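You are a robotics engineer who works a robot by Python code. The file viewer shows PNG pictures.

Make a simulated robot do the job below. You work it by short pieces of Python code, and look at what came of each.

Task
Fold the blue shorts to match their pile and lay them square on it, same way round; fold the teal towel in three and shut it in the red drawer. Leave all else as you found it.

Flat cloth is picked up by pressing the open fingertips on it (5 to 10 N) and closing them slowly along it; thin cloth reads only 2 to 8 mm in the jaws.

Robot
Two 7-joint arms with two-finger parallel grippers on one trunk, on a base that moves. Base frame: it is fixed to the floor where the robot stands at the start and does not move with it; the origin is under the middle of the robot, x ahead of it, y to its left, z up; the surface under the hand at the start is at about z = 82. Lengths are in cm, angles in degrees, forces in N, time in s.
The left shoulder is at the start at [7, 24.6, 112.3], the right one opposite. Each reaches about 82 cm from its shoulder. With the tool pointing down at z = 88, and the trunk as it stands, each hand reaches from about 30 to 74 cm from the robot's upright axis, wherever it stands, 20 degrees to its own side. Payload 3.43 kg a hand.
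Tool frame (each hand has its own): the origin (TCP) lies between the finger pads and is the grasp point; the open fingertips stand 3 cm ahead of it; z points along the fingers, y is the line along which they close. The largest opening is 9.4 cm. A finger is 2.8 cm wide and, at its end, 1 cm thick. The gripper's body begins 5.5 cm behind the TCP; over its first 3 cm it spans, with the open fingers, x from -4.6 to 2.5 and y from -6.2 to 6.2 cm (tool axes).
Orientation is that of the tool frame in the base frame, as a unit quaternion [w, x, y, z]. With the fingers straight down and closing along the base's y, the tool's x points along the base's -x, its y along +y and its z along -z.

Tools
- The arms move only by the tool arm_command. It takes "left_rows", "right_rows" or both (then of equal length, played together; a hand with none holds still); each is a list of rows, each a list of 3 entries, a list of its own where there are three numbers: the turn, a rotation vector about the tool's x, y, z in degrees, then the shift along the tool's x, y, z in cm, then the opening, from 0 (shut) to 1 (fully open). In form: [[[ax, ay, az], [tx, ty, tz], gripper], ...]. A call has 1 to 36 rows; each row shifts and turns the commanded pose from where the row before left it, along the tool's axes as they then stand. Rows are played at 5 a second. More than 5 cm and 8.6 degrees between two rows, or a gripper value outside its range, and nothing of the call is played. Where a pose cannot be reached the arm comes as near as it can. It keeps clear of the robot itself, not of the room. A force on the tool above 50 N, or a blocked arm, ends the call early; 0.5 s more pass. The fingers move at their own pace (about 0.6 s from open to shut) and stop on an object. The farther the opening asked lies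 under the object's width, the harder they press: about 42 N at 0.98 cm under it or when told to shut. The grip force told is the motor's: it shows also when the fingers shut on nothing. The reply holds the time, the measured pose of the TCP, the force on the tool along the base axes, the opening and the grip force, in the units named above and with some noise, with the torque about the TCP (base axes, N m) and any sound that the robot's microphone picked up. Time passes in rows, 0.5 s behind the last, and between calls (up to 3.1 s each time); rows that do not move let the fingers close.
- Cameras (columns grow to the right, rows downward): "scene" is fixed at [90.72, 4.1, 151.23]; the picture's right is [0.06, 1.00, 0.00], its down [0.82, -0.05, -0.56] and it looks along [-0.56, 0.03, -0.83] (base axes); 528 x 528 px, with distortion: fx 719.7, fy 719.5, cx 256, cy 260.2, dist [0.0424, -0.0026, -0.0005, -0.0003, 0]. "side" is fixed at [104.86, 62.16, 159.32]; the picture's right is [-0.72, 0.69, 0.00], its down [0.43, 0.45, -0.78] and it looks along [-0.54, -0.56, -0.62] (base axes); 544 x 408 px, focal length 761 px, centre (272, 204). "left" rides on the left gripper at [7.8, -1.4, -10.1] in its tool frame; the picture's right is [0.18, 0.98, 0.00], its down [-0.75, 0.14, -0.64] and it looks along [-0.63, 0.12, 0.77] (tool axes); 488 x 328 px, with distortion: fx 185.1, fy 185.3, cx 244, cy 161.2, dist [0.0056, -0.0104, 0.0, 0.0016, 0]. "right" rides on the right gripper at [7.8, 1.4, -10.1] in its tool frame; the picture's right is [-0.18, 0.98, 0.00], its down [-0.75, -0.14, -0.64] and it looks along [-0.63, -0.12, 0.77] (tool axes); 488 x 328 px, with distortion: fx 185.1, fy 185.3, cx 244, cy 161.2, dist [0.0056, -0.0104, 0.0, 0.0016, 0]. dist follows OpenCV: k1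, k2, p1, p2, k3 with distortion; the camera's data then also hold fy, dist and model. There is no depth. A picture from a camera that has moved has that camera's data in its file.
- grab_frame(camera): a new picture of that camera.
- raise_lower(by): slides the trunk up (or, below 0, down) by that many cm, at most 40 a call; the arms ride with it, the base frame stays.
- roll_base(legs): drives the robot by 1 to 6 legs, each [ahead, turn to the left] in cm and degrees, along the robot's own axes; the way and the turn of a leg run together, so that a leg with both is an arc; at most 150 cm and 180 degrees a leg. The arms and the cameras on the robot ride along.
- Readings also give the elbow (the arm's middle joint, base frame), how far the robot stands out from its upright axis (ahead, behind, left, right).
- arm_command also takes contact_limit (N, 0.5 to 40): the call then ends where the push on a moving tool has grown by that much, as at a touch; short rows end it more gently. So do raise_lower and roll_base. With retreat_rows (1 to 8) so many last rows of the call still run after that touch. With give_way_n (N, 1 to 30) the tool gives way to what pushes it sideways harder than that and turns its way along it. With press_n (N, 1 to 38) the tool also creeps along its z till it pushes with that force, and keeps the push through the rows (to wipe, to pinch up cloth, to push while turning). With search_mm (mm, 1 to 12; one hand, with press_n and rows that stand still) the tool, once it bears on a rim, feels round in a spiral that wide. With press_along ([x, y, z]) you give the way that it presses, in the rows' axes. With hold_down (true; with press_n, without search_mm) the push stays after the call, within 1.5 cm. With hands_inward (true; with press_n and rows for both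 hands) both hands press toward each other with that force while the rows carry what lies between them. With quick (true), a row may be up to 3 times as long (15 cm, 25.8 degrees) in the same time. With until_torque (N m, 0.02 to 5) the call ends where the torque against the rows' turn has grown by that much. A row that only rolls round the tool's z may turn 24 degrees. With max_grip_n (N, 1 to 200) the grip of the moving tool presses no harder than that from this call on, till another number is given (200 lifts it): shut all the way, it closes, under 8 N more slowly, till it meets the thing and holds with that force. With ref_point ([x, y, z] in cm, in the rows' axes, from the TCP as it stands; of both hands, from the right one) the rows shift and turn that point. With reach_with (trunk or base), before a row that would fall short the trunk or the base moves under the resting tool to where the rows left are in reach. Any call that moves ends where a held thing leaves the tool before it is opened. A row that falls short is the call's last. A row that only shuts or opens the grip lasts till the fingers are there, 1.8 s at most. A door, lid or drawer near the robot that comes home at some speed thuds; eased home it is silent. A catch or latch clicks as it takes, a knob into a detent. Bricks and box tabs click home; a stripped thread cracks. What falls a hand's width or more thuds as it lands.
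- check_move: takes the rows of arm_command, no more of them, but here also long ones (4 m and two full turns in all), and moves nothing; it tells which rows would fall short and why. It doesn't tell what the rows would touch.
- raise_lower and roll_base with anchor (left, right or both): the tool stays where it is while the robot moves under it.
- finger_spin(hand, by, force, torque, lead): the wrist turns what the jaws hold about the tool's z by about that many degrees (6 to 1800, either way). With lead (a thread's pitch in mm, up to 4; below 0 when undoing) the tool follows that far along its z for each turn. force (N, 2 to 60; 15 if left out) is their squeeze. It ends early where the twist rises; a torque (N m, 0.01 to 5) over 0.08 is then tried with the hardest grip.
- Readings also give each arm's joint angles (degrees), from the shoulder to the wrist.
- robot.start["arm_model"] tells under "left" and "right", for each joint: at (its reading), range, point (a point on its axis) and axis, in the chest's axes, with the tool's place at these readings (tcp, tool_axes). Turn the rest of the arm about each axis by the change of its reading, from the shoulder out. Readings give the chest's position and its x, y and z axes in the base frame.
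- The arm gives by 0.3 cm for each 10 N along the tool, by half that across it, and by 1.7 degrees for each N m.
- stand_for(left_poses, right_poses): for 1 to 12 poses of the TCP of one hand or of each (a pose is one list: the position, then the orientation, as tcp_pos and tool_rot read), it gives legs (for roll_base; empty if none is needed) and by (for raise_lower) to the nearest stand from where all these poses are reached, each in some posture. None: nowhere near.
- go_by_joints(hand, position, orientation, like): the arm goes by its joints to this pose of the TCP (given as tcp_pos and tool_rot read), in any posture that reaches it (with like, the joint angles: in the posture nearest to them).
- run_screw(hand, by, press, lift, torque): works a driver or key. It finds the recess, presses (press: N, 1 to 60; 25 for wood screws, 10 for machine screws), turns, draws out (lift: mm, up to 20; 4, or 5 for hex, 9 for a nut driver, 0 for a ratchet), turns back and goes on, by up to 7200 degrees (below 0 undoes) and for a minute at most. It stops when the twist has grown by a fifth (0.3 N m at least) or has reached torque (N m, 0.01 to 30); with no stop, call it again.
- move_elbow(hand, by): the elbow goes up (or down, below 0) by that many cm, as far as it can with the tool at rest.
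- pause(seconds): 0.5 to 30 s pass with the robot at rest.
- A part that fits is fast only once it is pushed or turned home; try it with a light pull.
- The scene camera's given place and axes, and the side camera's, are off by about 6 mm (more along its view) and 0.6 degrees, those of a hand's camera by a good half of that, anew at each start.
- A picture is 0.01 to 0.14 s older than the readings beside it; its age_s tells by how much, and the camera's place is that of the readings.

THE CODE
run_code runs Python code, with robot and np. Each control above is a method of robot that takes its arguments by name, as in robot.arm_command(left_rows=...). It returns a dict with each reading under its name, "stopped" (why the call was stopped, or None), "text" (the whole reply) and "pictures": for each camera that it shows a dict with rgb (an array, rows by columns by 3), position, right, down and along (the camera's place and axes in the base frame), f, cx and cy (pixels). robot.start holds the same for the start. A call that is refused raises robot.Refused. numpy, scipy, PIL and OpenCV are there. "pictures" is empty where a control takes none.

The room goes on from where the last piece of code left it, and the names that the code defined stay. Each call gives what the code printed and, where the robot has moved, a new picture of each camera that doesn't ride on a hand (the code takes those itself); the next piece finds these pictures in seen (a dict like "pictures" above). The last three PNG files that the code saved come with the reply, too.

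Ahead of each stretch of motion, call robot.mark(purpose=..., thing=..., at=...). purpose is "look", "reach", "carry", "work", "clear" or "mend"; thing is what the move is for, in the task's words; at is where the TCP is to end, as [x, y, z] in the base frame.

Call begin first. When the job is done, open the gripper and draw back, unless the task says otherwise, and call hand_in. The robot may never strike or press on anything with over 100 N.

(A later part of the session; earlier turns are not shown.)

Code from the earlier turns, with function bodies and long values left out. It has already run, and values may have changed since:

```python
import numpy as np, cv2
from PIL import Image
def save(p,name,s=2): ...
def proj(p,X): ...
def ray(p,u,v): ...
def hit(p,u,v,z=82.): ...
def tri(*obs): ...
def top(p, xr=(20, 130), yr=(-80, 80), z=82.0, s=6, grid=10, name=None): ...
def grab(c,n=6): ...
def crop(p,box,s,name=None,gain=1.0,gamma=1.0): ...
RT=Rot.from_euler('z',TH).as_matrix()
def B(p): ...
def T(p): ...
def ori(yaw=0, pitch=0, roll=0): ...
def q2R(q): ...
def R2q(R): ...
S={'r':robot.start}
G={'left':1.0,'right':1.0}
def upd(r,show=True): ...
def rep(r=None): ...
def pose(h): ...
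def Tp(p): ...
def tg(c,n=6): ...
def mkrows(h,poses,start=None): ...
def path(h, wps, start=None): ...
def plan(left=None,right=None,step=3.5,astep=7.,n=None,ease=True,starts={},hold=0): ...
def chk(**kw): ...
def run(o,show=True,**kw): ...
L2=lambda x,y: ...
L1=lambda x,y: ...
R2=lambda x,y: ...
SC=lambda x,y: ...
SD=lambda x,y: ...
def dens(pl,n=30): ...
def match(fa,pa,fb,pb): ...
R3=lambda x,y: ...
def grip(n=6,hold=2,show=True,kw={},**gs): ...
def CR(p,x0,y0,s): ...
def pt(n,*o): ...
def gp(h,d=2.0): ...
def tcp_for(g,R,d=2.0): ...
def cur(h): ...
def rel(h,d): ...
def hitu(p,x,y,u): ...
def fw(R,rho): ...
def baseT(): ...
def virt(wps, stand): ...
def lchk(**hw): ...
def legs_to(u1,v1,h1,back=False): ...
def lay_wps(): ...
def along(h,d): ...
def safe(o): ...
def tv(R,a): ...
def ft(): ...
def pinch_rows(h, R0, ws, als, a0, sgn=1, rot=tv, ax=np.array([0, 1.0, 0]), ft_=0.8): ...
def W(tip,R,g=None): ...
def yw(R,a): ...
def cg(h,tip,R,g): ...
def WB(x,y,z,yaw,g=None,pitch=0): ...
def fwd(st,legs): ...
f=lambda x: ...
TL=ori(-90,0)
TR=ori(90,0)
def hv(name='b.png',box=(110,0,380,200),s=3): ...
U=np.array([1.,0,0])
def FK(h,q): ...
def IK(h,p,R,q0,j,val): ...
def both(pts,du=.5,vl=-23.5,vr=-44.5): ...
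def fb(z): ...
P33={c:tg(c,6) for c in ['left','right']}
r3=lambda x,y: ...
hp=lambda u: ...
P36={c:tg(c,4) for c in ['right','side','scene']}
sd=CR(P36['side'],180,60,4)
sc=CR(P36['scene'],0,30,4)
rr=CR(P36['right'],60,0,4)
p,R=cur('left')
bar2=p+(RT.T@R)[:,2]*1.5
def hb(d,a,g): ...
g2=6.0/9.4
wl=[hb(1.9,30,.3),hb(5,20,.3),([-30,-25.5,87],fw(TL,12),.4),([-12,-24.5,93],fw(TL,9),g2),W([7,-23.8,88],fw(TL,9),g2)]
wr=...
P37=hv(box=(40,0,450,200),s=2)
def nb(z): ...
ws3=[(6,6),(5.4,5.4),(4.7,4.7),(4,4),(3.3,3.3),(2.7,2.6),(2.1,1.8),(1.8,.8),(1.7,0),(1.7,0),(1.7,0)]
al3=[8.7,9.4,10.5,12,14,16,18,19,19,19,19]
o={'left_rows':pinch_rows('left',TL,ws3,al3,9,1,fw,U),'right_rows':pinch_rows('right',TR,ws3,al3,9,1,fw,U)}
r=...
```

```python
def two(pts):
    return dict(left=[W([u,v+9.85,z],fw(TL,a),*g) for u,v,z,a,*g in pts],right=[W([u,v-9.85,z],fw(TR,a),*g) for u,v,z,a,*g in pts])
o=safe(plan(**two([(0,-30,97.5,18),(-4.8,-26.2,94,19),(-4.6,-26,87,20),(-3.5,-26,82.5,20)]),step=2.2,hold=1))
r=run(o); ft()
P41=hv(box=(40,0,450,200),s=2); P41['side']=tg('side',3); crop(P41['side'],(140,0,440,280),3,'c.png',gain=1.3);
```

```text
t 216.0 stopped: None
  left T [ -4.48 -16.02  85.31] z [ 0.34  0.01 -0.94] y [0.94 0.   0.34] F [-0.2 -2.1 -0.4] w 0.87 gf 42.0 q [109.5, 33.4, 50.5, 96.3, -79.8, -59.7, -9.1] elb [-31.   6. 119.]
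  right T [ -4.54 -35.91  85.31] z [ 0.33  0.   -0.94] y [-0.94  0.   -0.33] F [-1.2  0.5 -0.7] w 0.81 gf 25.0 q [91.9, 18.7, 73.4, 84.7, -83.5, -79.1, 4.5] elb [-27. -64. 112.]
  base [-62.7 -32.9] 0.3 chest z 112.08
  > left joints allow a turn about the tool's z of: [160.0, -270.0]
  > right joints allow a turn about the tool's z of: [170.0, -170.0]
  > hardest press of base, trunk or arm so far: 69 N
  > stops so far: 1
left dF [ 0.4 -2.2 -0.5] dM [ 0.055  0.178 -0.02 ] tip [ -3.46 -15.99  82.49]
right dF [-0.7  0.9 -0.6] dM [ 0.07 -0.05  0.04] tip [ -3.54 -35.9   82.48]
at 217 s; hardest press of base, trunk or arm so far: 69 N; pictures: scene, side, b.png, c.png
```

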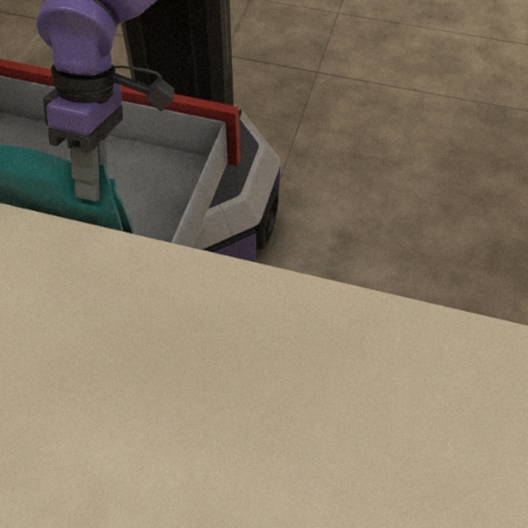

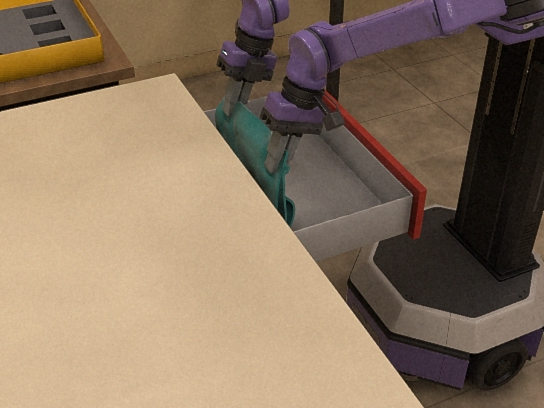

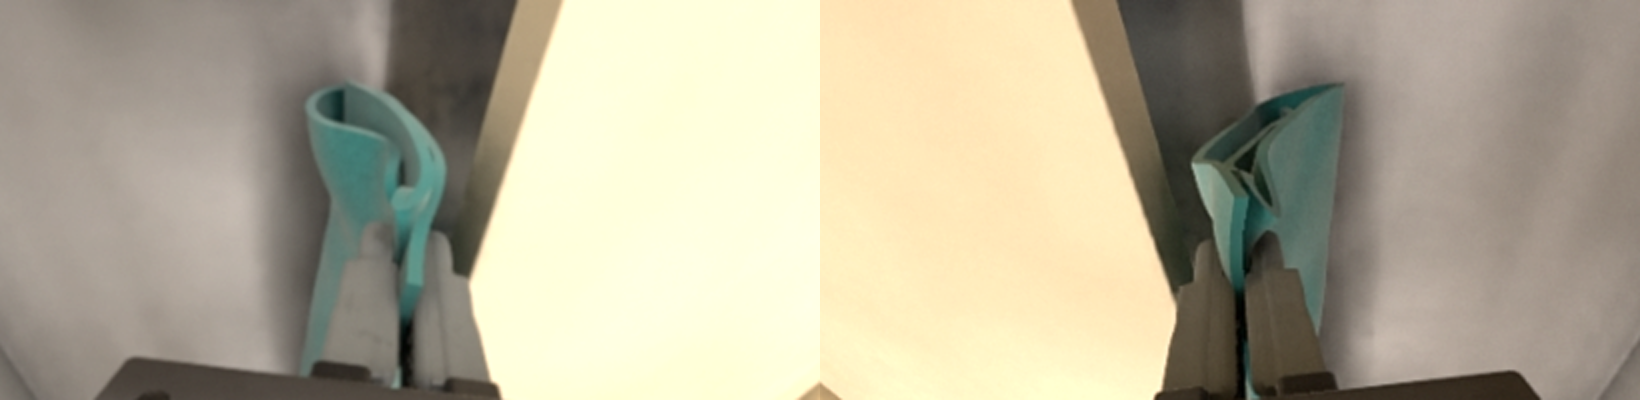

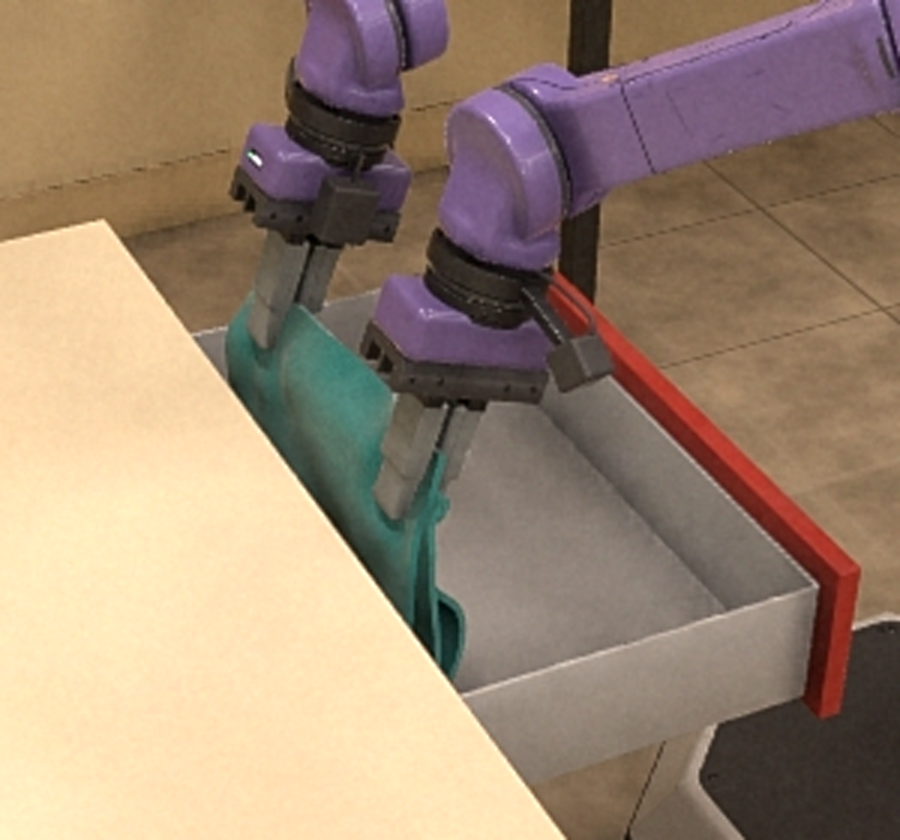

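```python
o=safe(plan(**two([(-3.9,-26,80.2,20),(-8.3,-26,78.2,20),(-12.8,-26,74.6,17),(-15.5,-26,71,11)]),step=1.2,hold=1))
r=run(o,contact_limit=12); ft()
P42=hv(box=(60,0,430,200),s=2.2); P42['side']=tg('side',3); crop(P42['side'],(180,40,440,280),3.5,'c.png',gain=1.3);
```

```text
t 224.3 stopped: None
  left T [-16.01 -16.17  73.94] z [ 0.2  -0.   -0.98] y [ 0.98 -0.    0.2 ] F [ 0.  -0.6  0.7] w 0.85 gf 41.5 q [100.4, 35.3, 43.8, 108.3, -95.2, -54.0, 5.1] elb [-31.   7. 114.]
  right T [-16.06 -36.    73.91] z [ 0.2  -0.   -0.98] y [-0.98 -0.   -0.2 ] F [-0.3  0.5 -0.4] w 0.8 gf 24.1 q [82.5, 20.3, 66.0, 96.7, -92.8, -75.2, 17.3] elb [-28. -65. 107.]
  base [-62.7 -32.9] 0.3 chest z 112.15
  > left joints allow a turn about the tool's z of: [170.0, -170.0]
  > right joints allow a turn about the tool's z of: [150.0, -190.0]
  > hardest press of base, trunk or arm so far: 69 N
  > stops so far: 1
left dF [ 0.7 -0.7  0.6] dM [-0.044 -0.057 -0.03 ] tip [-15.41 -16.18  71.  ]
right dF [ 0.2  0.9 -0.3] dM [ 0.017 -0.079  0.   ] tip [-15.45 -36.01  70.97]
at 224 s; hardest press of base, trunk or arm so far: 69 N; pictures: scene, side, b.png, c.png
```

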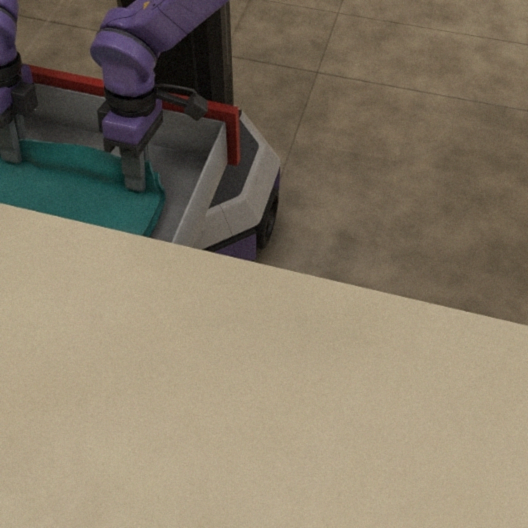

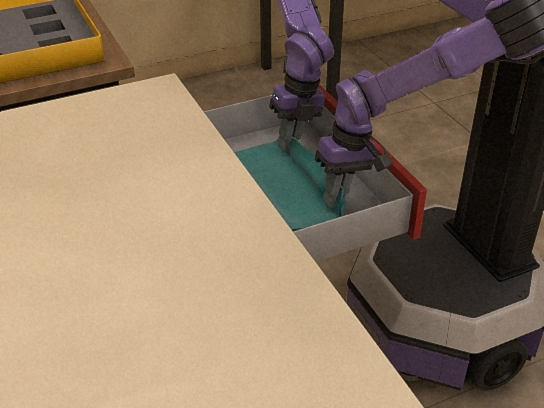

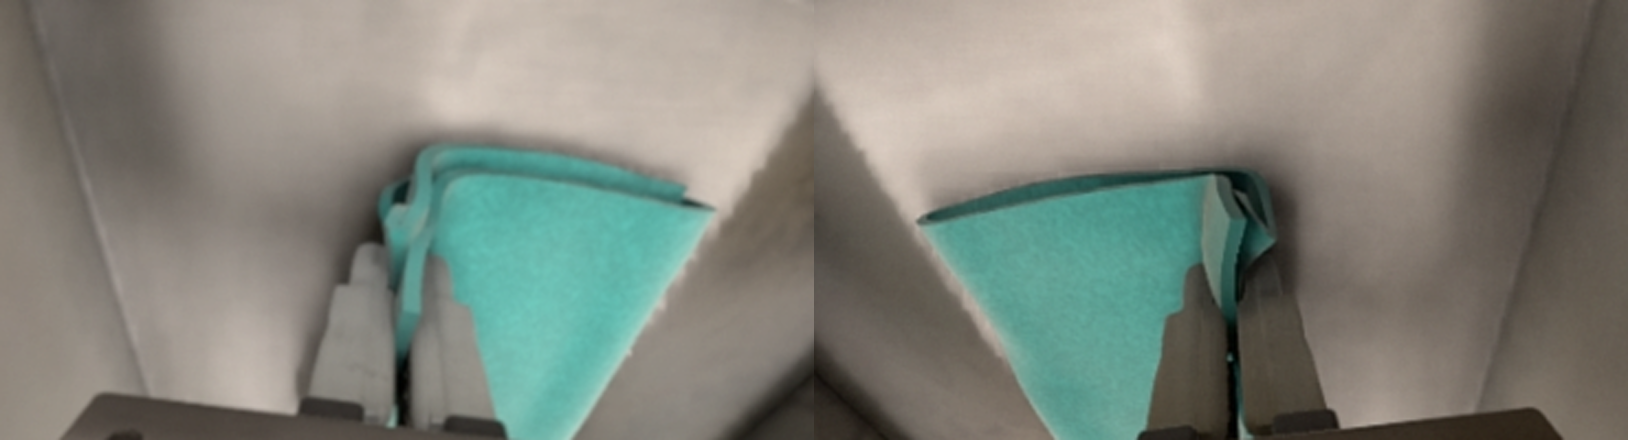

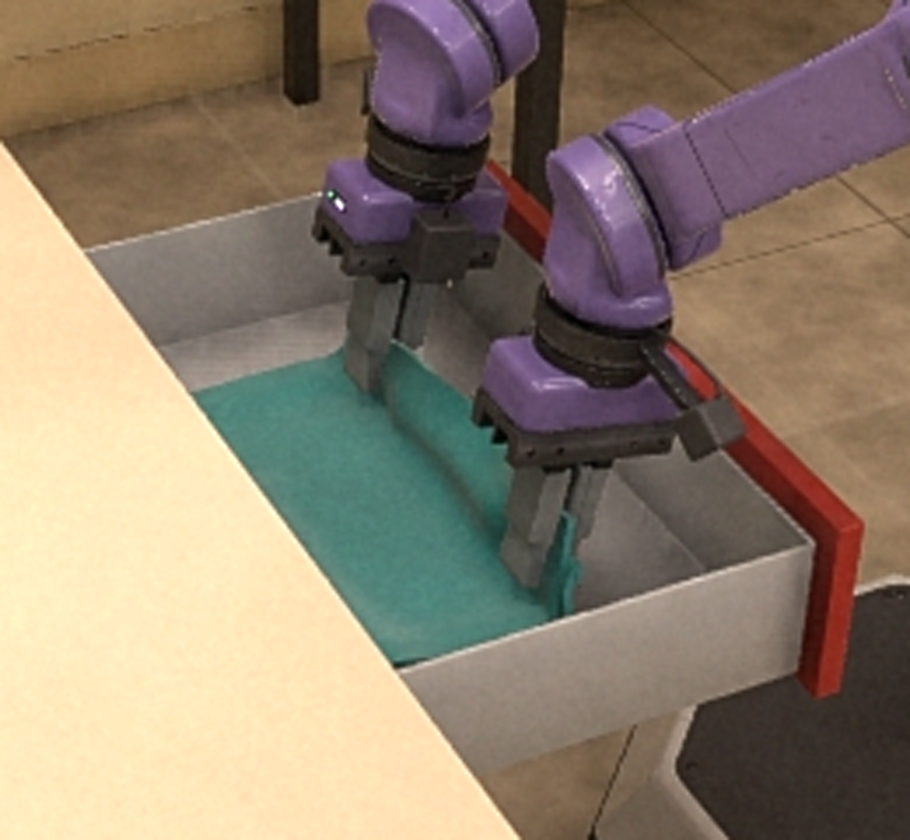

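```python
robot.mark(purpose='clear',thing='folded teal towel',at=B([-17,-16,90]).tolist())
G['left']=G['right']=.09
r=run(safe(plan(**two([(-17.3,-26,71.2,2,.7)]),n=4,ease=False,hold=1))); ft()
P43=hv(box=(60,0,430,200),s=2.2)
```

```text
t 225.9 stopped: None
  left T [-17.38 -16.14  74.27] z [ 0.03 -0.   -1.  ] y [1.   0.   0.03] F [-0.3  0.3 -0.5] w 6.55 gf 0.0 q [100.8, 34.5, 44.8, 105.3, -78.0, -57.6, -5.9] elb [-31.   6. 115.]
  right T [-17.41 -35.85  74.23] z [ 0.03  0.   -1.  ] y [-1.   -0.   -0.03] F [ 0.   0.  -0.4] w 6.59 gf 0.1 q [82.5, 19.8, 67.7, 93.4, -79.2, -77.3, 9.7] elb [-27. -65. 107.]
  base [-62.7 -32.9] 0.3 chest z 112.15
  > left joints allow a turn about the tool's z of: [170.0, -270.0]
  > right joints allow a turn about the tool's z of: [210.0, -180.0]
  > hardest press of base, trunk or arm so far: 69 N
  > stops so far: 1
left dF [ 0.3  0.2 -0.6] dM [-0.004  0.073  0.   ] tip [-17.28 -16.15  71.27]
right dF [ 0.5  0.4 -0.3] dM [-0.032  0.063 -0.01 ] tip [-17.33 -35.85  71.23]
at 226 s; hardest press of base, trunk or arm so far: 69 N; pictures: scene, side, b.png
```

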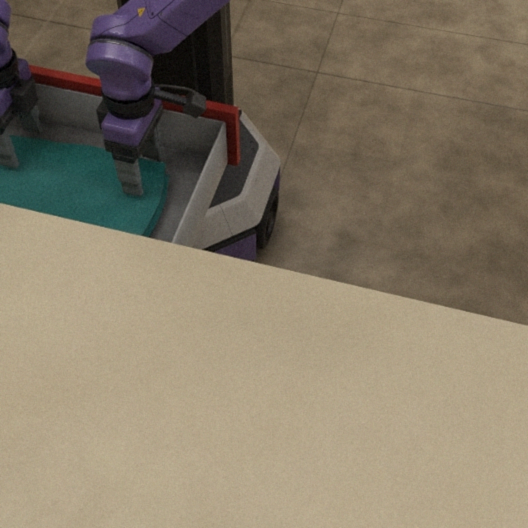

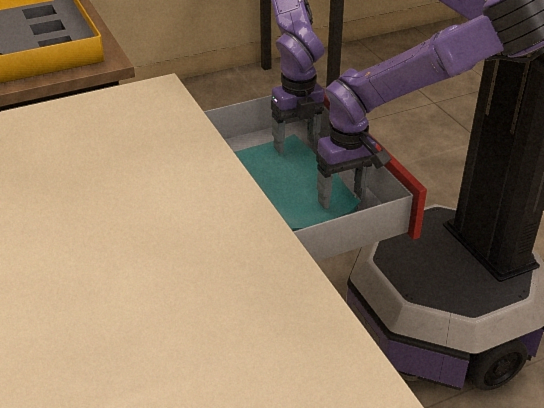

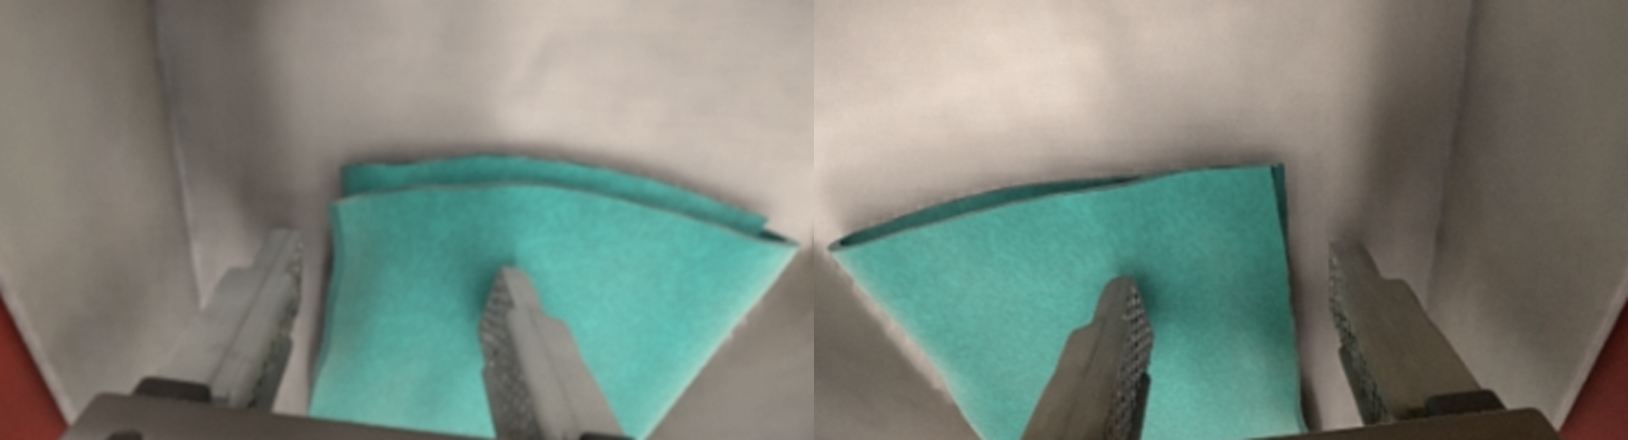

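```python
r=run(safe(plan(left=[([-16.5,-16.1,82],fw(TL,2),.65),([-20,-19,90],fw(TL,5),.5)],right=[([-16.5,-35.9,82],fw(TR,2),.75),([-15,-42,96],fw(TR,0),1)],step=3)),show=False)
P44=hv(box=(40,0,450,200),s=2); P44['side']=tg('side',4)
Image.fromarray(np.hstack([top(P44[c],(-30,4),(-50,-4),z=69.4,s=11,grid=5) for c in P44])).save('a.png')
robot.mark(purpose='reach',thing='handle of the red drawer',at=B(hb(1.5,33,0)[0]).tolist())
r=run(safe(plan(left=[([-31,-25,86.5],fw(TL,13),.35),hb(5.5,21,.32)],step=3)))
Q=tg('left',4); im=crop(Q,(140,0,360,200),4,gain=1.3)
for v in (-20,-23,-26,-29,-32):
    u_,v_=proj(Q,[bar2[0],v,bar2[2]]); cv2.circle(im,(int((u_-140+.5)*4),int((v_+.5)*4)),4,(0,255,0),-1)
Image.fromarray(im).save('c.png')
```

```text
t 231.1 stopped: None
  left T [-33.34 -26.2   78.13] z [ 0.36 -0.   -0.93] y [0.93 0.   0.36] F [-0.1 -1.  -0.3] w 2.95 gf 0.1 q [109.1, 8.8, 43.0, 137.3, -109.8, -72.3, 69.8] elb [-28.  -6. 120.]
  right T [-15.07 -42.01  96.  ] z [ 0.01  0.   -1.  ] y [-1.   -0.   -0.01] F [ 0.2  0.4 -0.2] w 9.21 gf 0.1 q [106.2, 34.6, 76.5, 104.1, -47.8, -99.5, 8.0] elb [-31. -72. 119.]
  base [-62.7 -32.9] 0.3 chest z 112.13
  > left joints allow a turn about the tool's z of: [150.0, -110.0]
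  > hardest press of base, trunk or arm so far: 69 N
  > stops so far: 1
at 231 s; hardest press of base, trunk or arm so far: 69 N; pictures: scene, side, b.png, a.png, c.png
```

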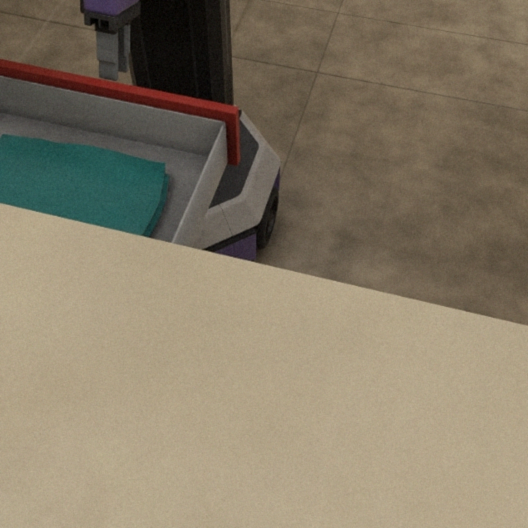

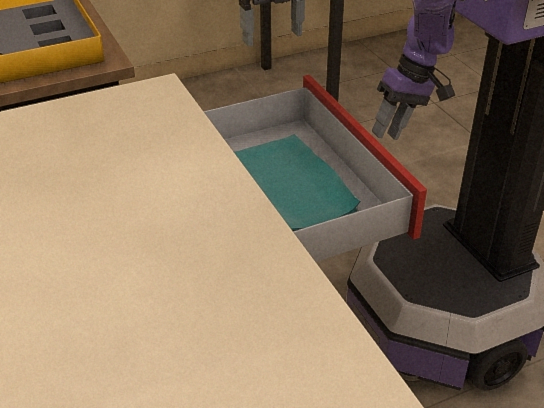

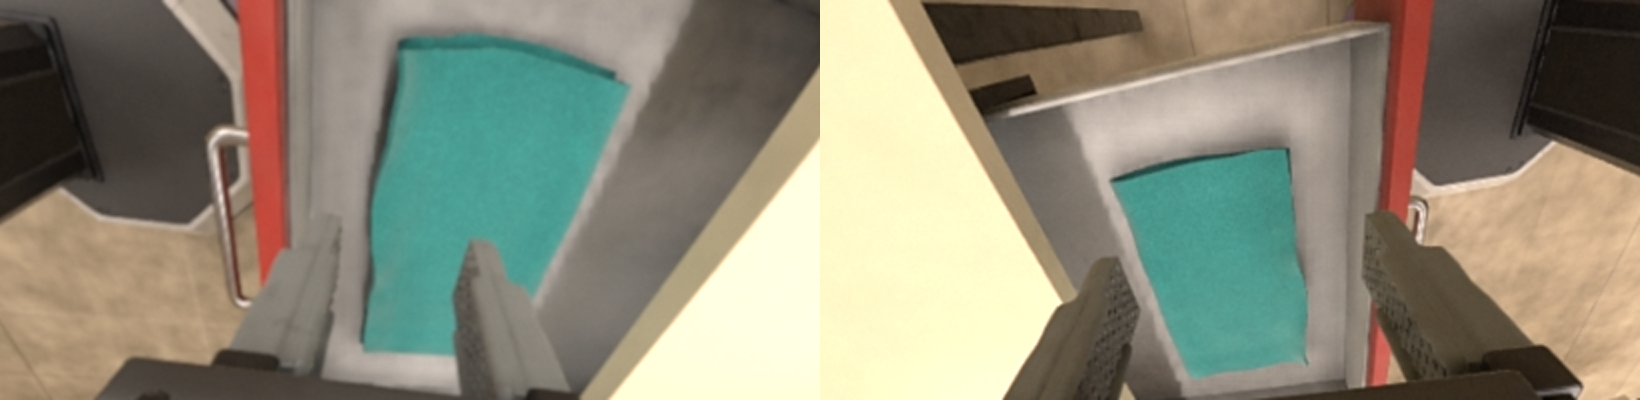

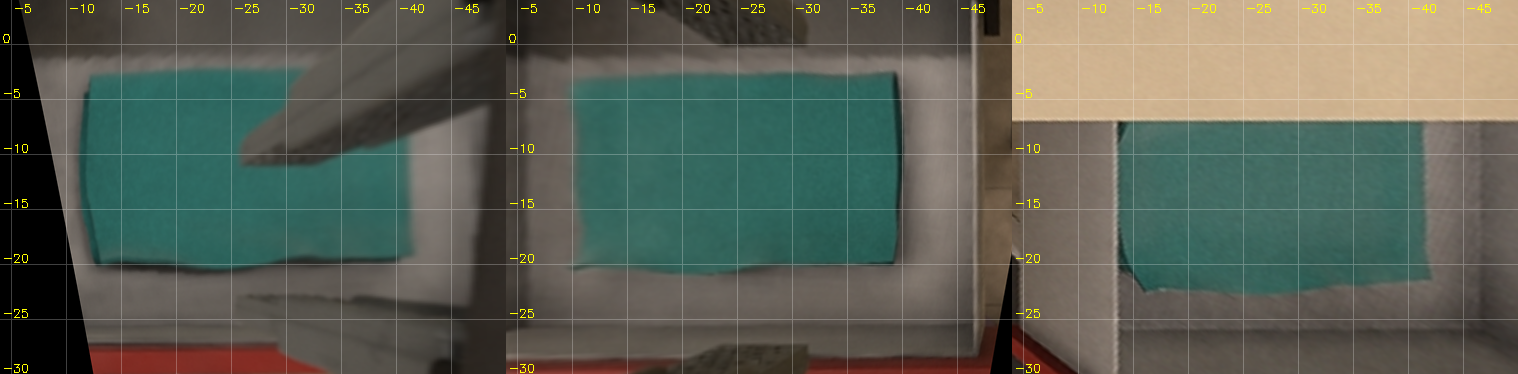

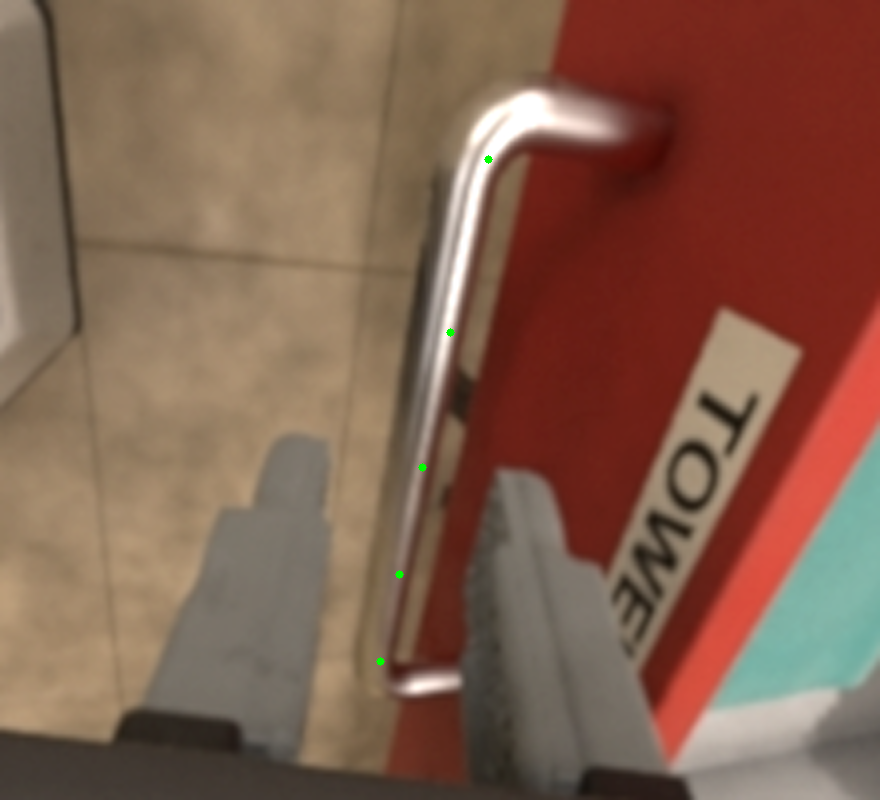

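```python
r=run(safe(plan(left=[hb(1.6,33,.32)],step=1.5,astep=4,ease=False)),show=False)
if not r['stopped']:
    grip(left=0,n=2,hold=3,kw=dict(max_grip_n=25))
    robot.mark(purpose='work',thing='red drawer, pushed shut',at=B(rel('left',[27,.3,0])[0]).tolist())
    p0,R0=cur('left')
    r=run(safe(plan(left=[(p0+[24.3,.27,0],R0)],step=1.6)))
    if not r['stopped']:
        r=run(safe(plan(left=[(p0+[27.8,.3,0],R0)],step=.3,ease=False)),contact_limit=10)
    print('pushed',cur('left')[0]-p0)
P45=hv(box=(100,0,488,200),s=2)
```

```text
t 234.1 stopped: None
  left T [-32.1  -26.13  74.38] z [ 0.54  0.   -0.84] y [0.84 0.01 0.54] F [-1.1 -1.1 -0.2] w 1.18 gf 22.6 q [100.8, 0.0, 36.7, 132.1, -119.5, -86.4, 87.7] elb [-27. -10. 115.]
  right T [-15.08 -42.01  96.01] z [ 0.01  0.   -1.  ] y [-1.   -0.   -0.01] F [0.  0.  0.1] w 9.21 gf 0.1 q [106.2, 34.6, 76.5, 104.1, -47.8, -99.5, 8.0] elb [-31. -72. 119.]
  base [-62.7 -32.9] 0.3 chest z 112.13
  > left joints allow a turn about the tool's z of: [90.0, -160.0]
  > hardest press of base, trunk or arm so far: 69 N
  > stops so far: 1
t 238.2 stopped: None
  left T [ -7.81 -26.    74.38] z [ 0.54  0.01 -0.84] y [0.84 0.01 0.54] F [-4.   2.7 -1. ] w 1.18 gf 23.5 q [104.6, 3.9, 33.3, 94.3, -114.3, -45.4, 40.1] elb [-27.  -8. 117.]
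  right T [-15.09 -41.98  96.03] z [ 0.01 -0.   -1.  ] y [-1.   -0.   -0.01] F [ 0.4  0.1 -0.4] w 9.21 gf 0.2 q [106.2, 34.6, 76.4, 104.2, -47.9, -99.5, 8.0] elb [-31. -72. 119.]
  base [-62.7 -32.9] 0.3 chest z 112.18
  > left joints allow a turn about the tool's z of: [110.0, -200.0]
  > hardest press of base, trunk or arm so far: 69 N
  > stops so far: 1
t 241.3 stopped: stopped in row 12 (left hand): the force on the tool changed by as much as was asked; the commanded pose now lies on the row's line, as far along as the tool got
  left T [ -4.96 -25.95  74.38] z [ 0.54 -0.   -0.84] y [0.84 0.01 0.54] F [-4.6  0.4 -1. ] w 1.18 gf 22.9 q [103.2, 3.7, 33.2, 88.0, -110.6, -41.0, 32.0] elb [-27.  -8. 116.]
  right T [-15.12 -42.    96.04] z [ 0.01 -0.   -1.  ] y [-1.   -0.   -0.01] F [-0.4  0.4 -0.3] w 9.21 gf 0.1 q [106.3, 34.6, 76.5, 104.1, -47.7, -99.6, 8.0] elb [-31. -72. 118.]
  base [-62.7 -32.9] 0.3 chest z 112.06
  > left joints allow a turn about the tool's z of: [110.0, -200.0]
  > heard: thud
  > hardest press of base, trunk or arm so far: 69 N
  > stops so far: 1
  > stopped in row 12 (left hand): the force on the tool changed by as much as was asked; the commanded pose now lies on the row's line, as far along as the tool got
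pushed [27.14454648  0.18546221  0.        ]
at 241 s; hardest press of base, trunk or arm so far: 69 N; pictures: scene, side, b.png
```

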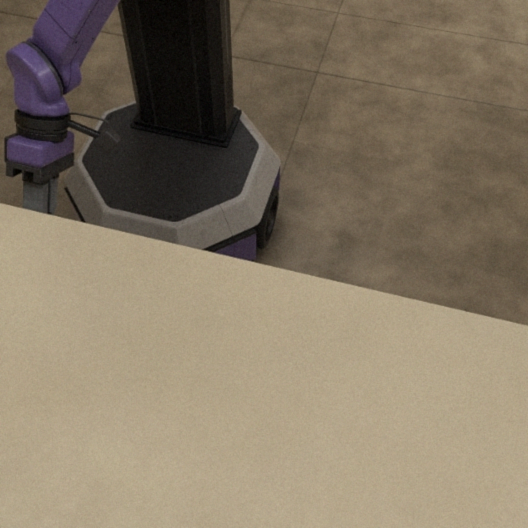

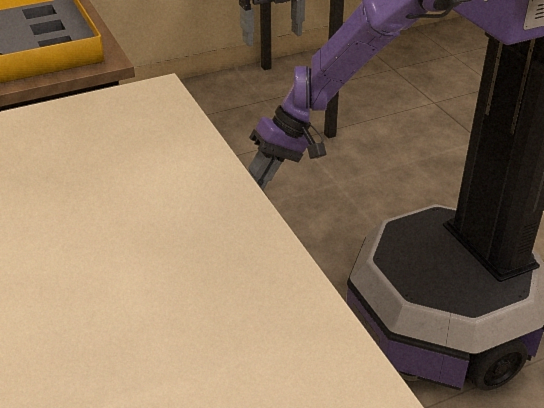

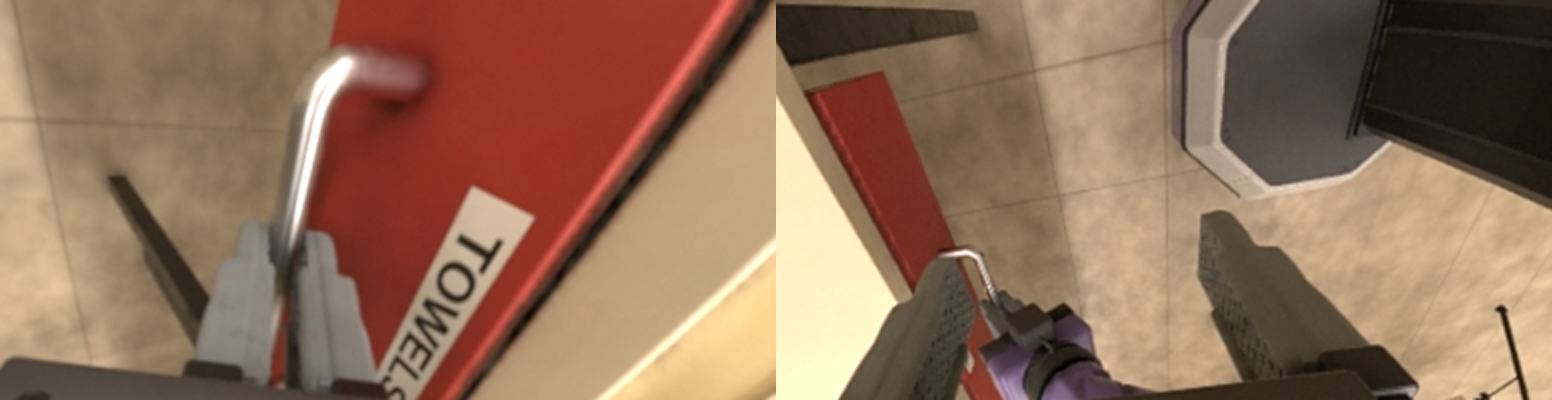

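```python
robot.mark(purpose='clear',thing='handle of the red drawer',at=B([-19,-20,96]).tolist())
G['left']=1.18/9.4
grip(left=.34,n=1,hold=1,show=False,kw=dict(max_grip_n=200))
p,R=cur('left')
r=run(safe(plan(left=[(along('left',-4.5),R,.36),([-13,-24,86],fw(TL,20),.7),([-19,-20,96],fw(TL,3),1)],step=3)))
P46={c:tg(c,8) for c in ['left','right']}
save(P46['left'],'l.png');save(P46['right'],'r.png')
a=top(P33['left'],(-10,6),(-40,-10),z=72.9,s=25,grid=2); b=top(P46['left'],(-10,6),(-40,-10),z=72.9,s=25,grid=2)
Image.fromarray(np.hstack([a,b])).save('a.png')
```

```text
t 245.5 stopped: None
  left T [-19.23 -20.03  95.91] z [ 0.07 -0.   -1.  ] y [ 1.   -0.01  0.07] F [-0.4 -0.  -0.8] w 9.18 gf 0.1 q [139.1, 30.9, 43.0, 118.8, -42.6, -68.4, -8.9] elb [-37.   5. 130.]
  right T [-15.07 -42.01  96.02] z [ 0.01  0.   -1.  ] y [-1.   -0.   -0.01] F [-0.3  0.1 -0.2] w 9.21 gf 0.1 q [106.3, 34.6, 76.5, 104.1, -47.6, -99.6, 8.0] elb [-31. -72. 118.]
  base [-62.7 -32.9] 0.3 chest z 112.04
  > left joints allow a turn about the tool's z of: [220.0, -230.0]
  > hardest press of base, trunk or arm so far: 69 N
  > stops so far: 1
at 246 s; hardest press of base, trunk or arm so far: 69 N; pictures: scene, side, l.png, r.png, a.png
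```

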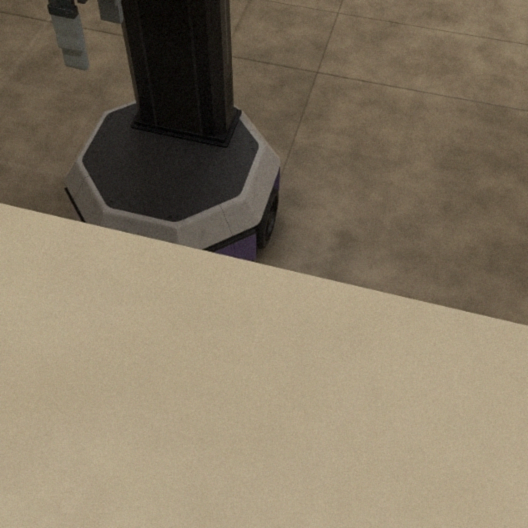

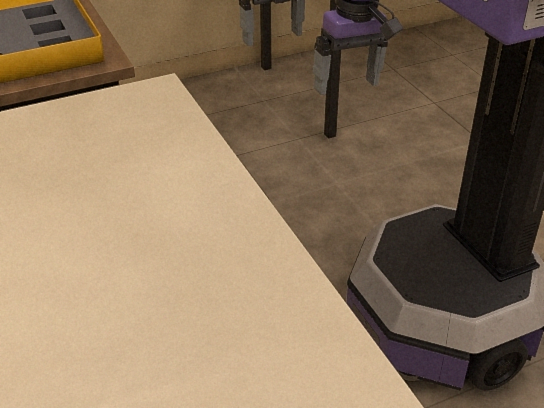

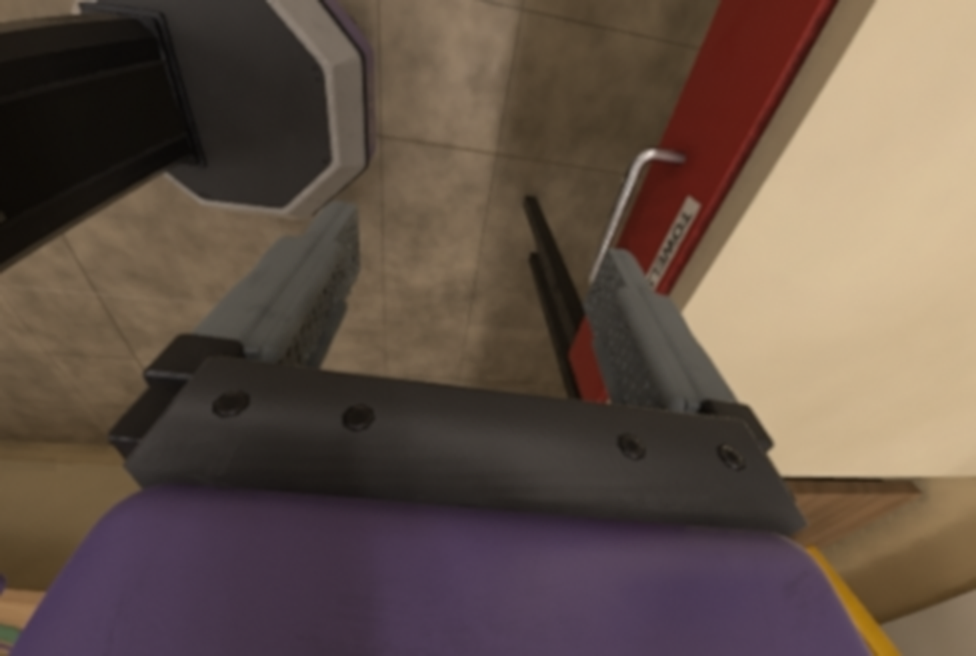

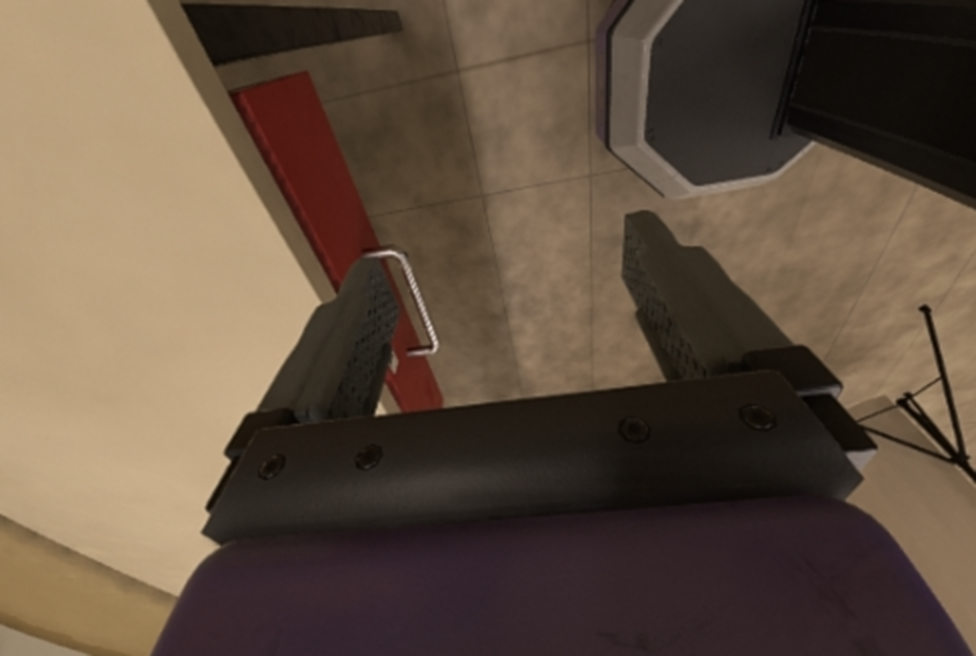

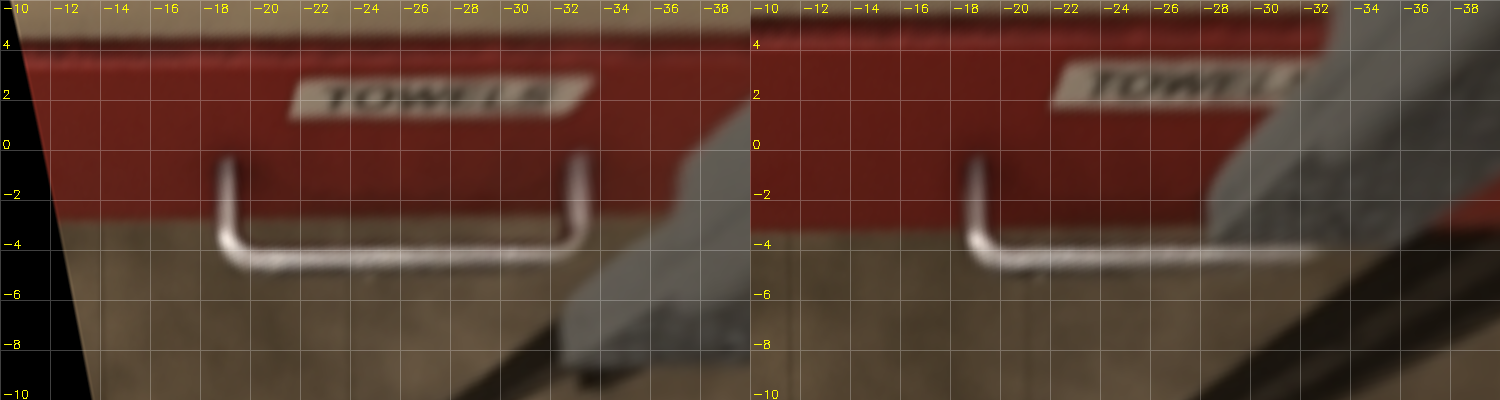

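Request:
hand_in()

```text
Handed in.
```

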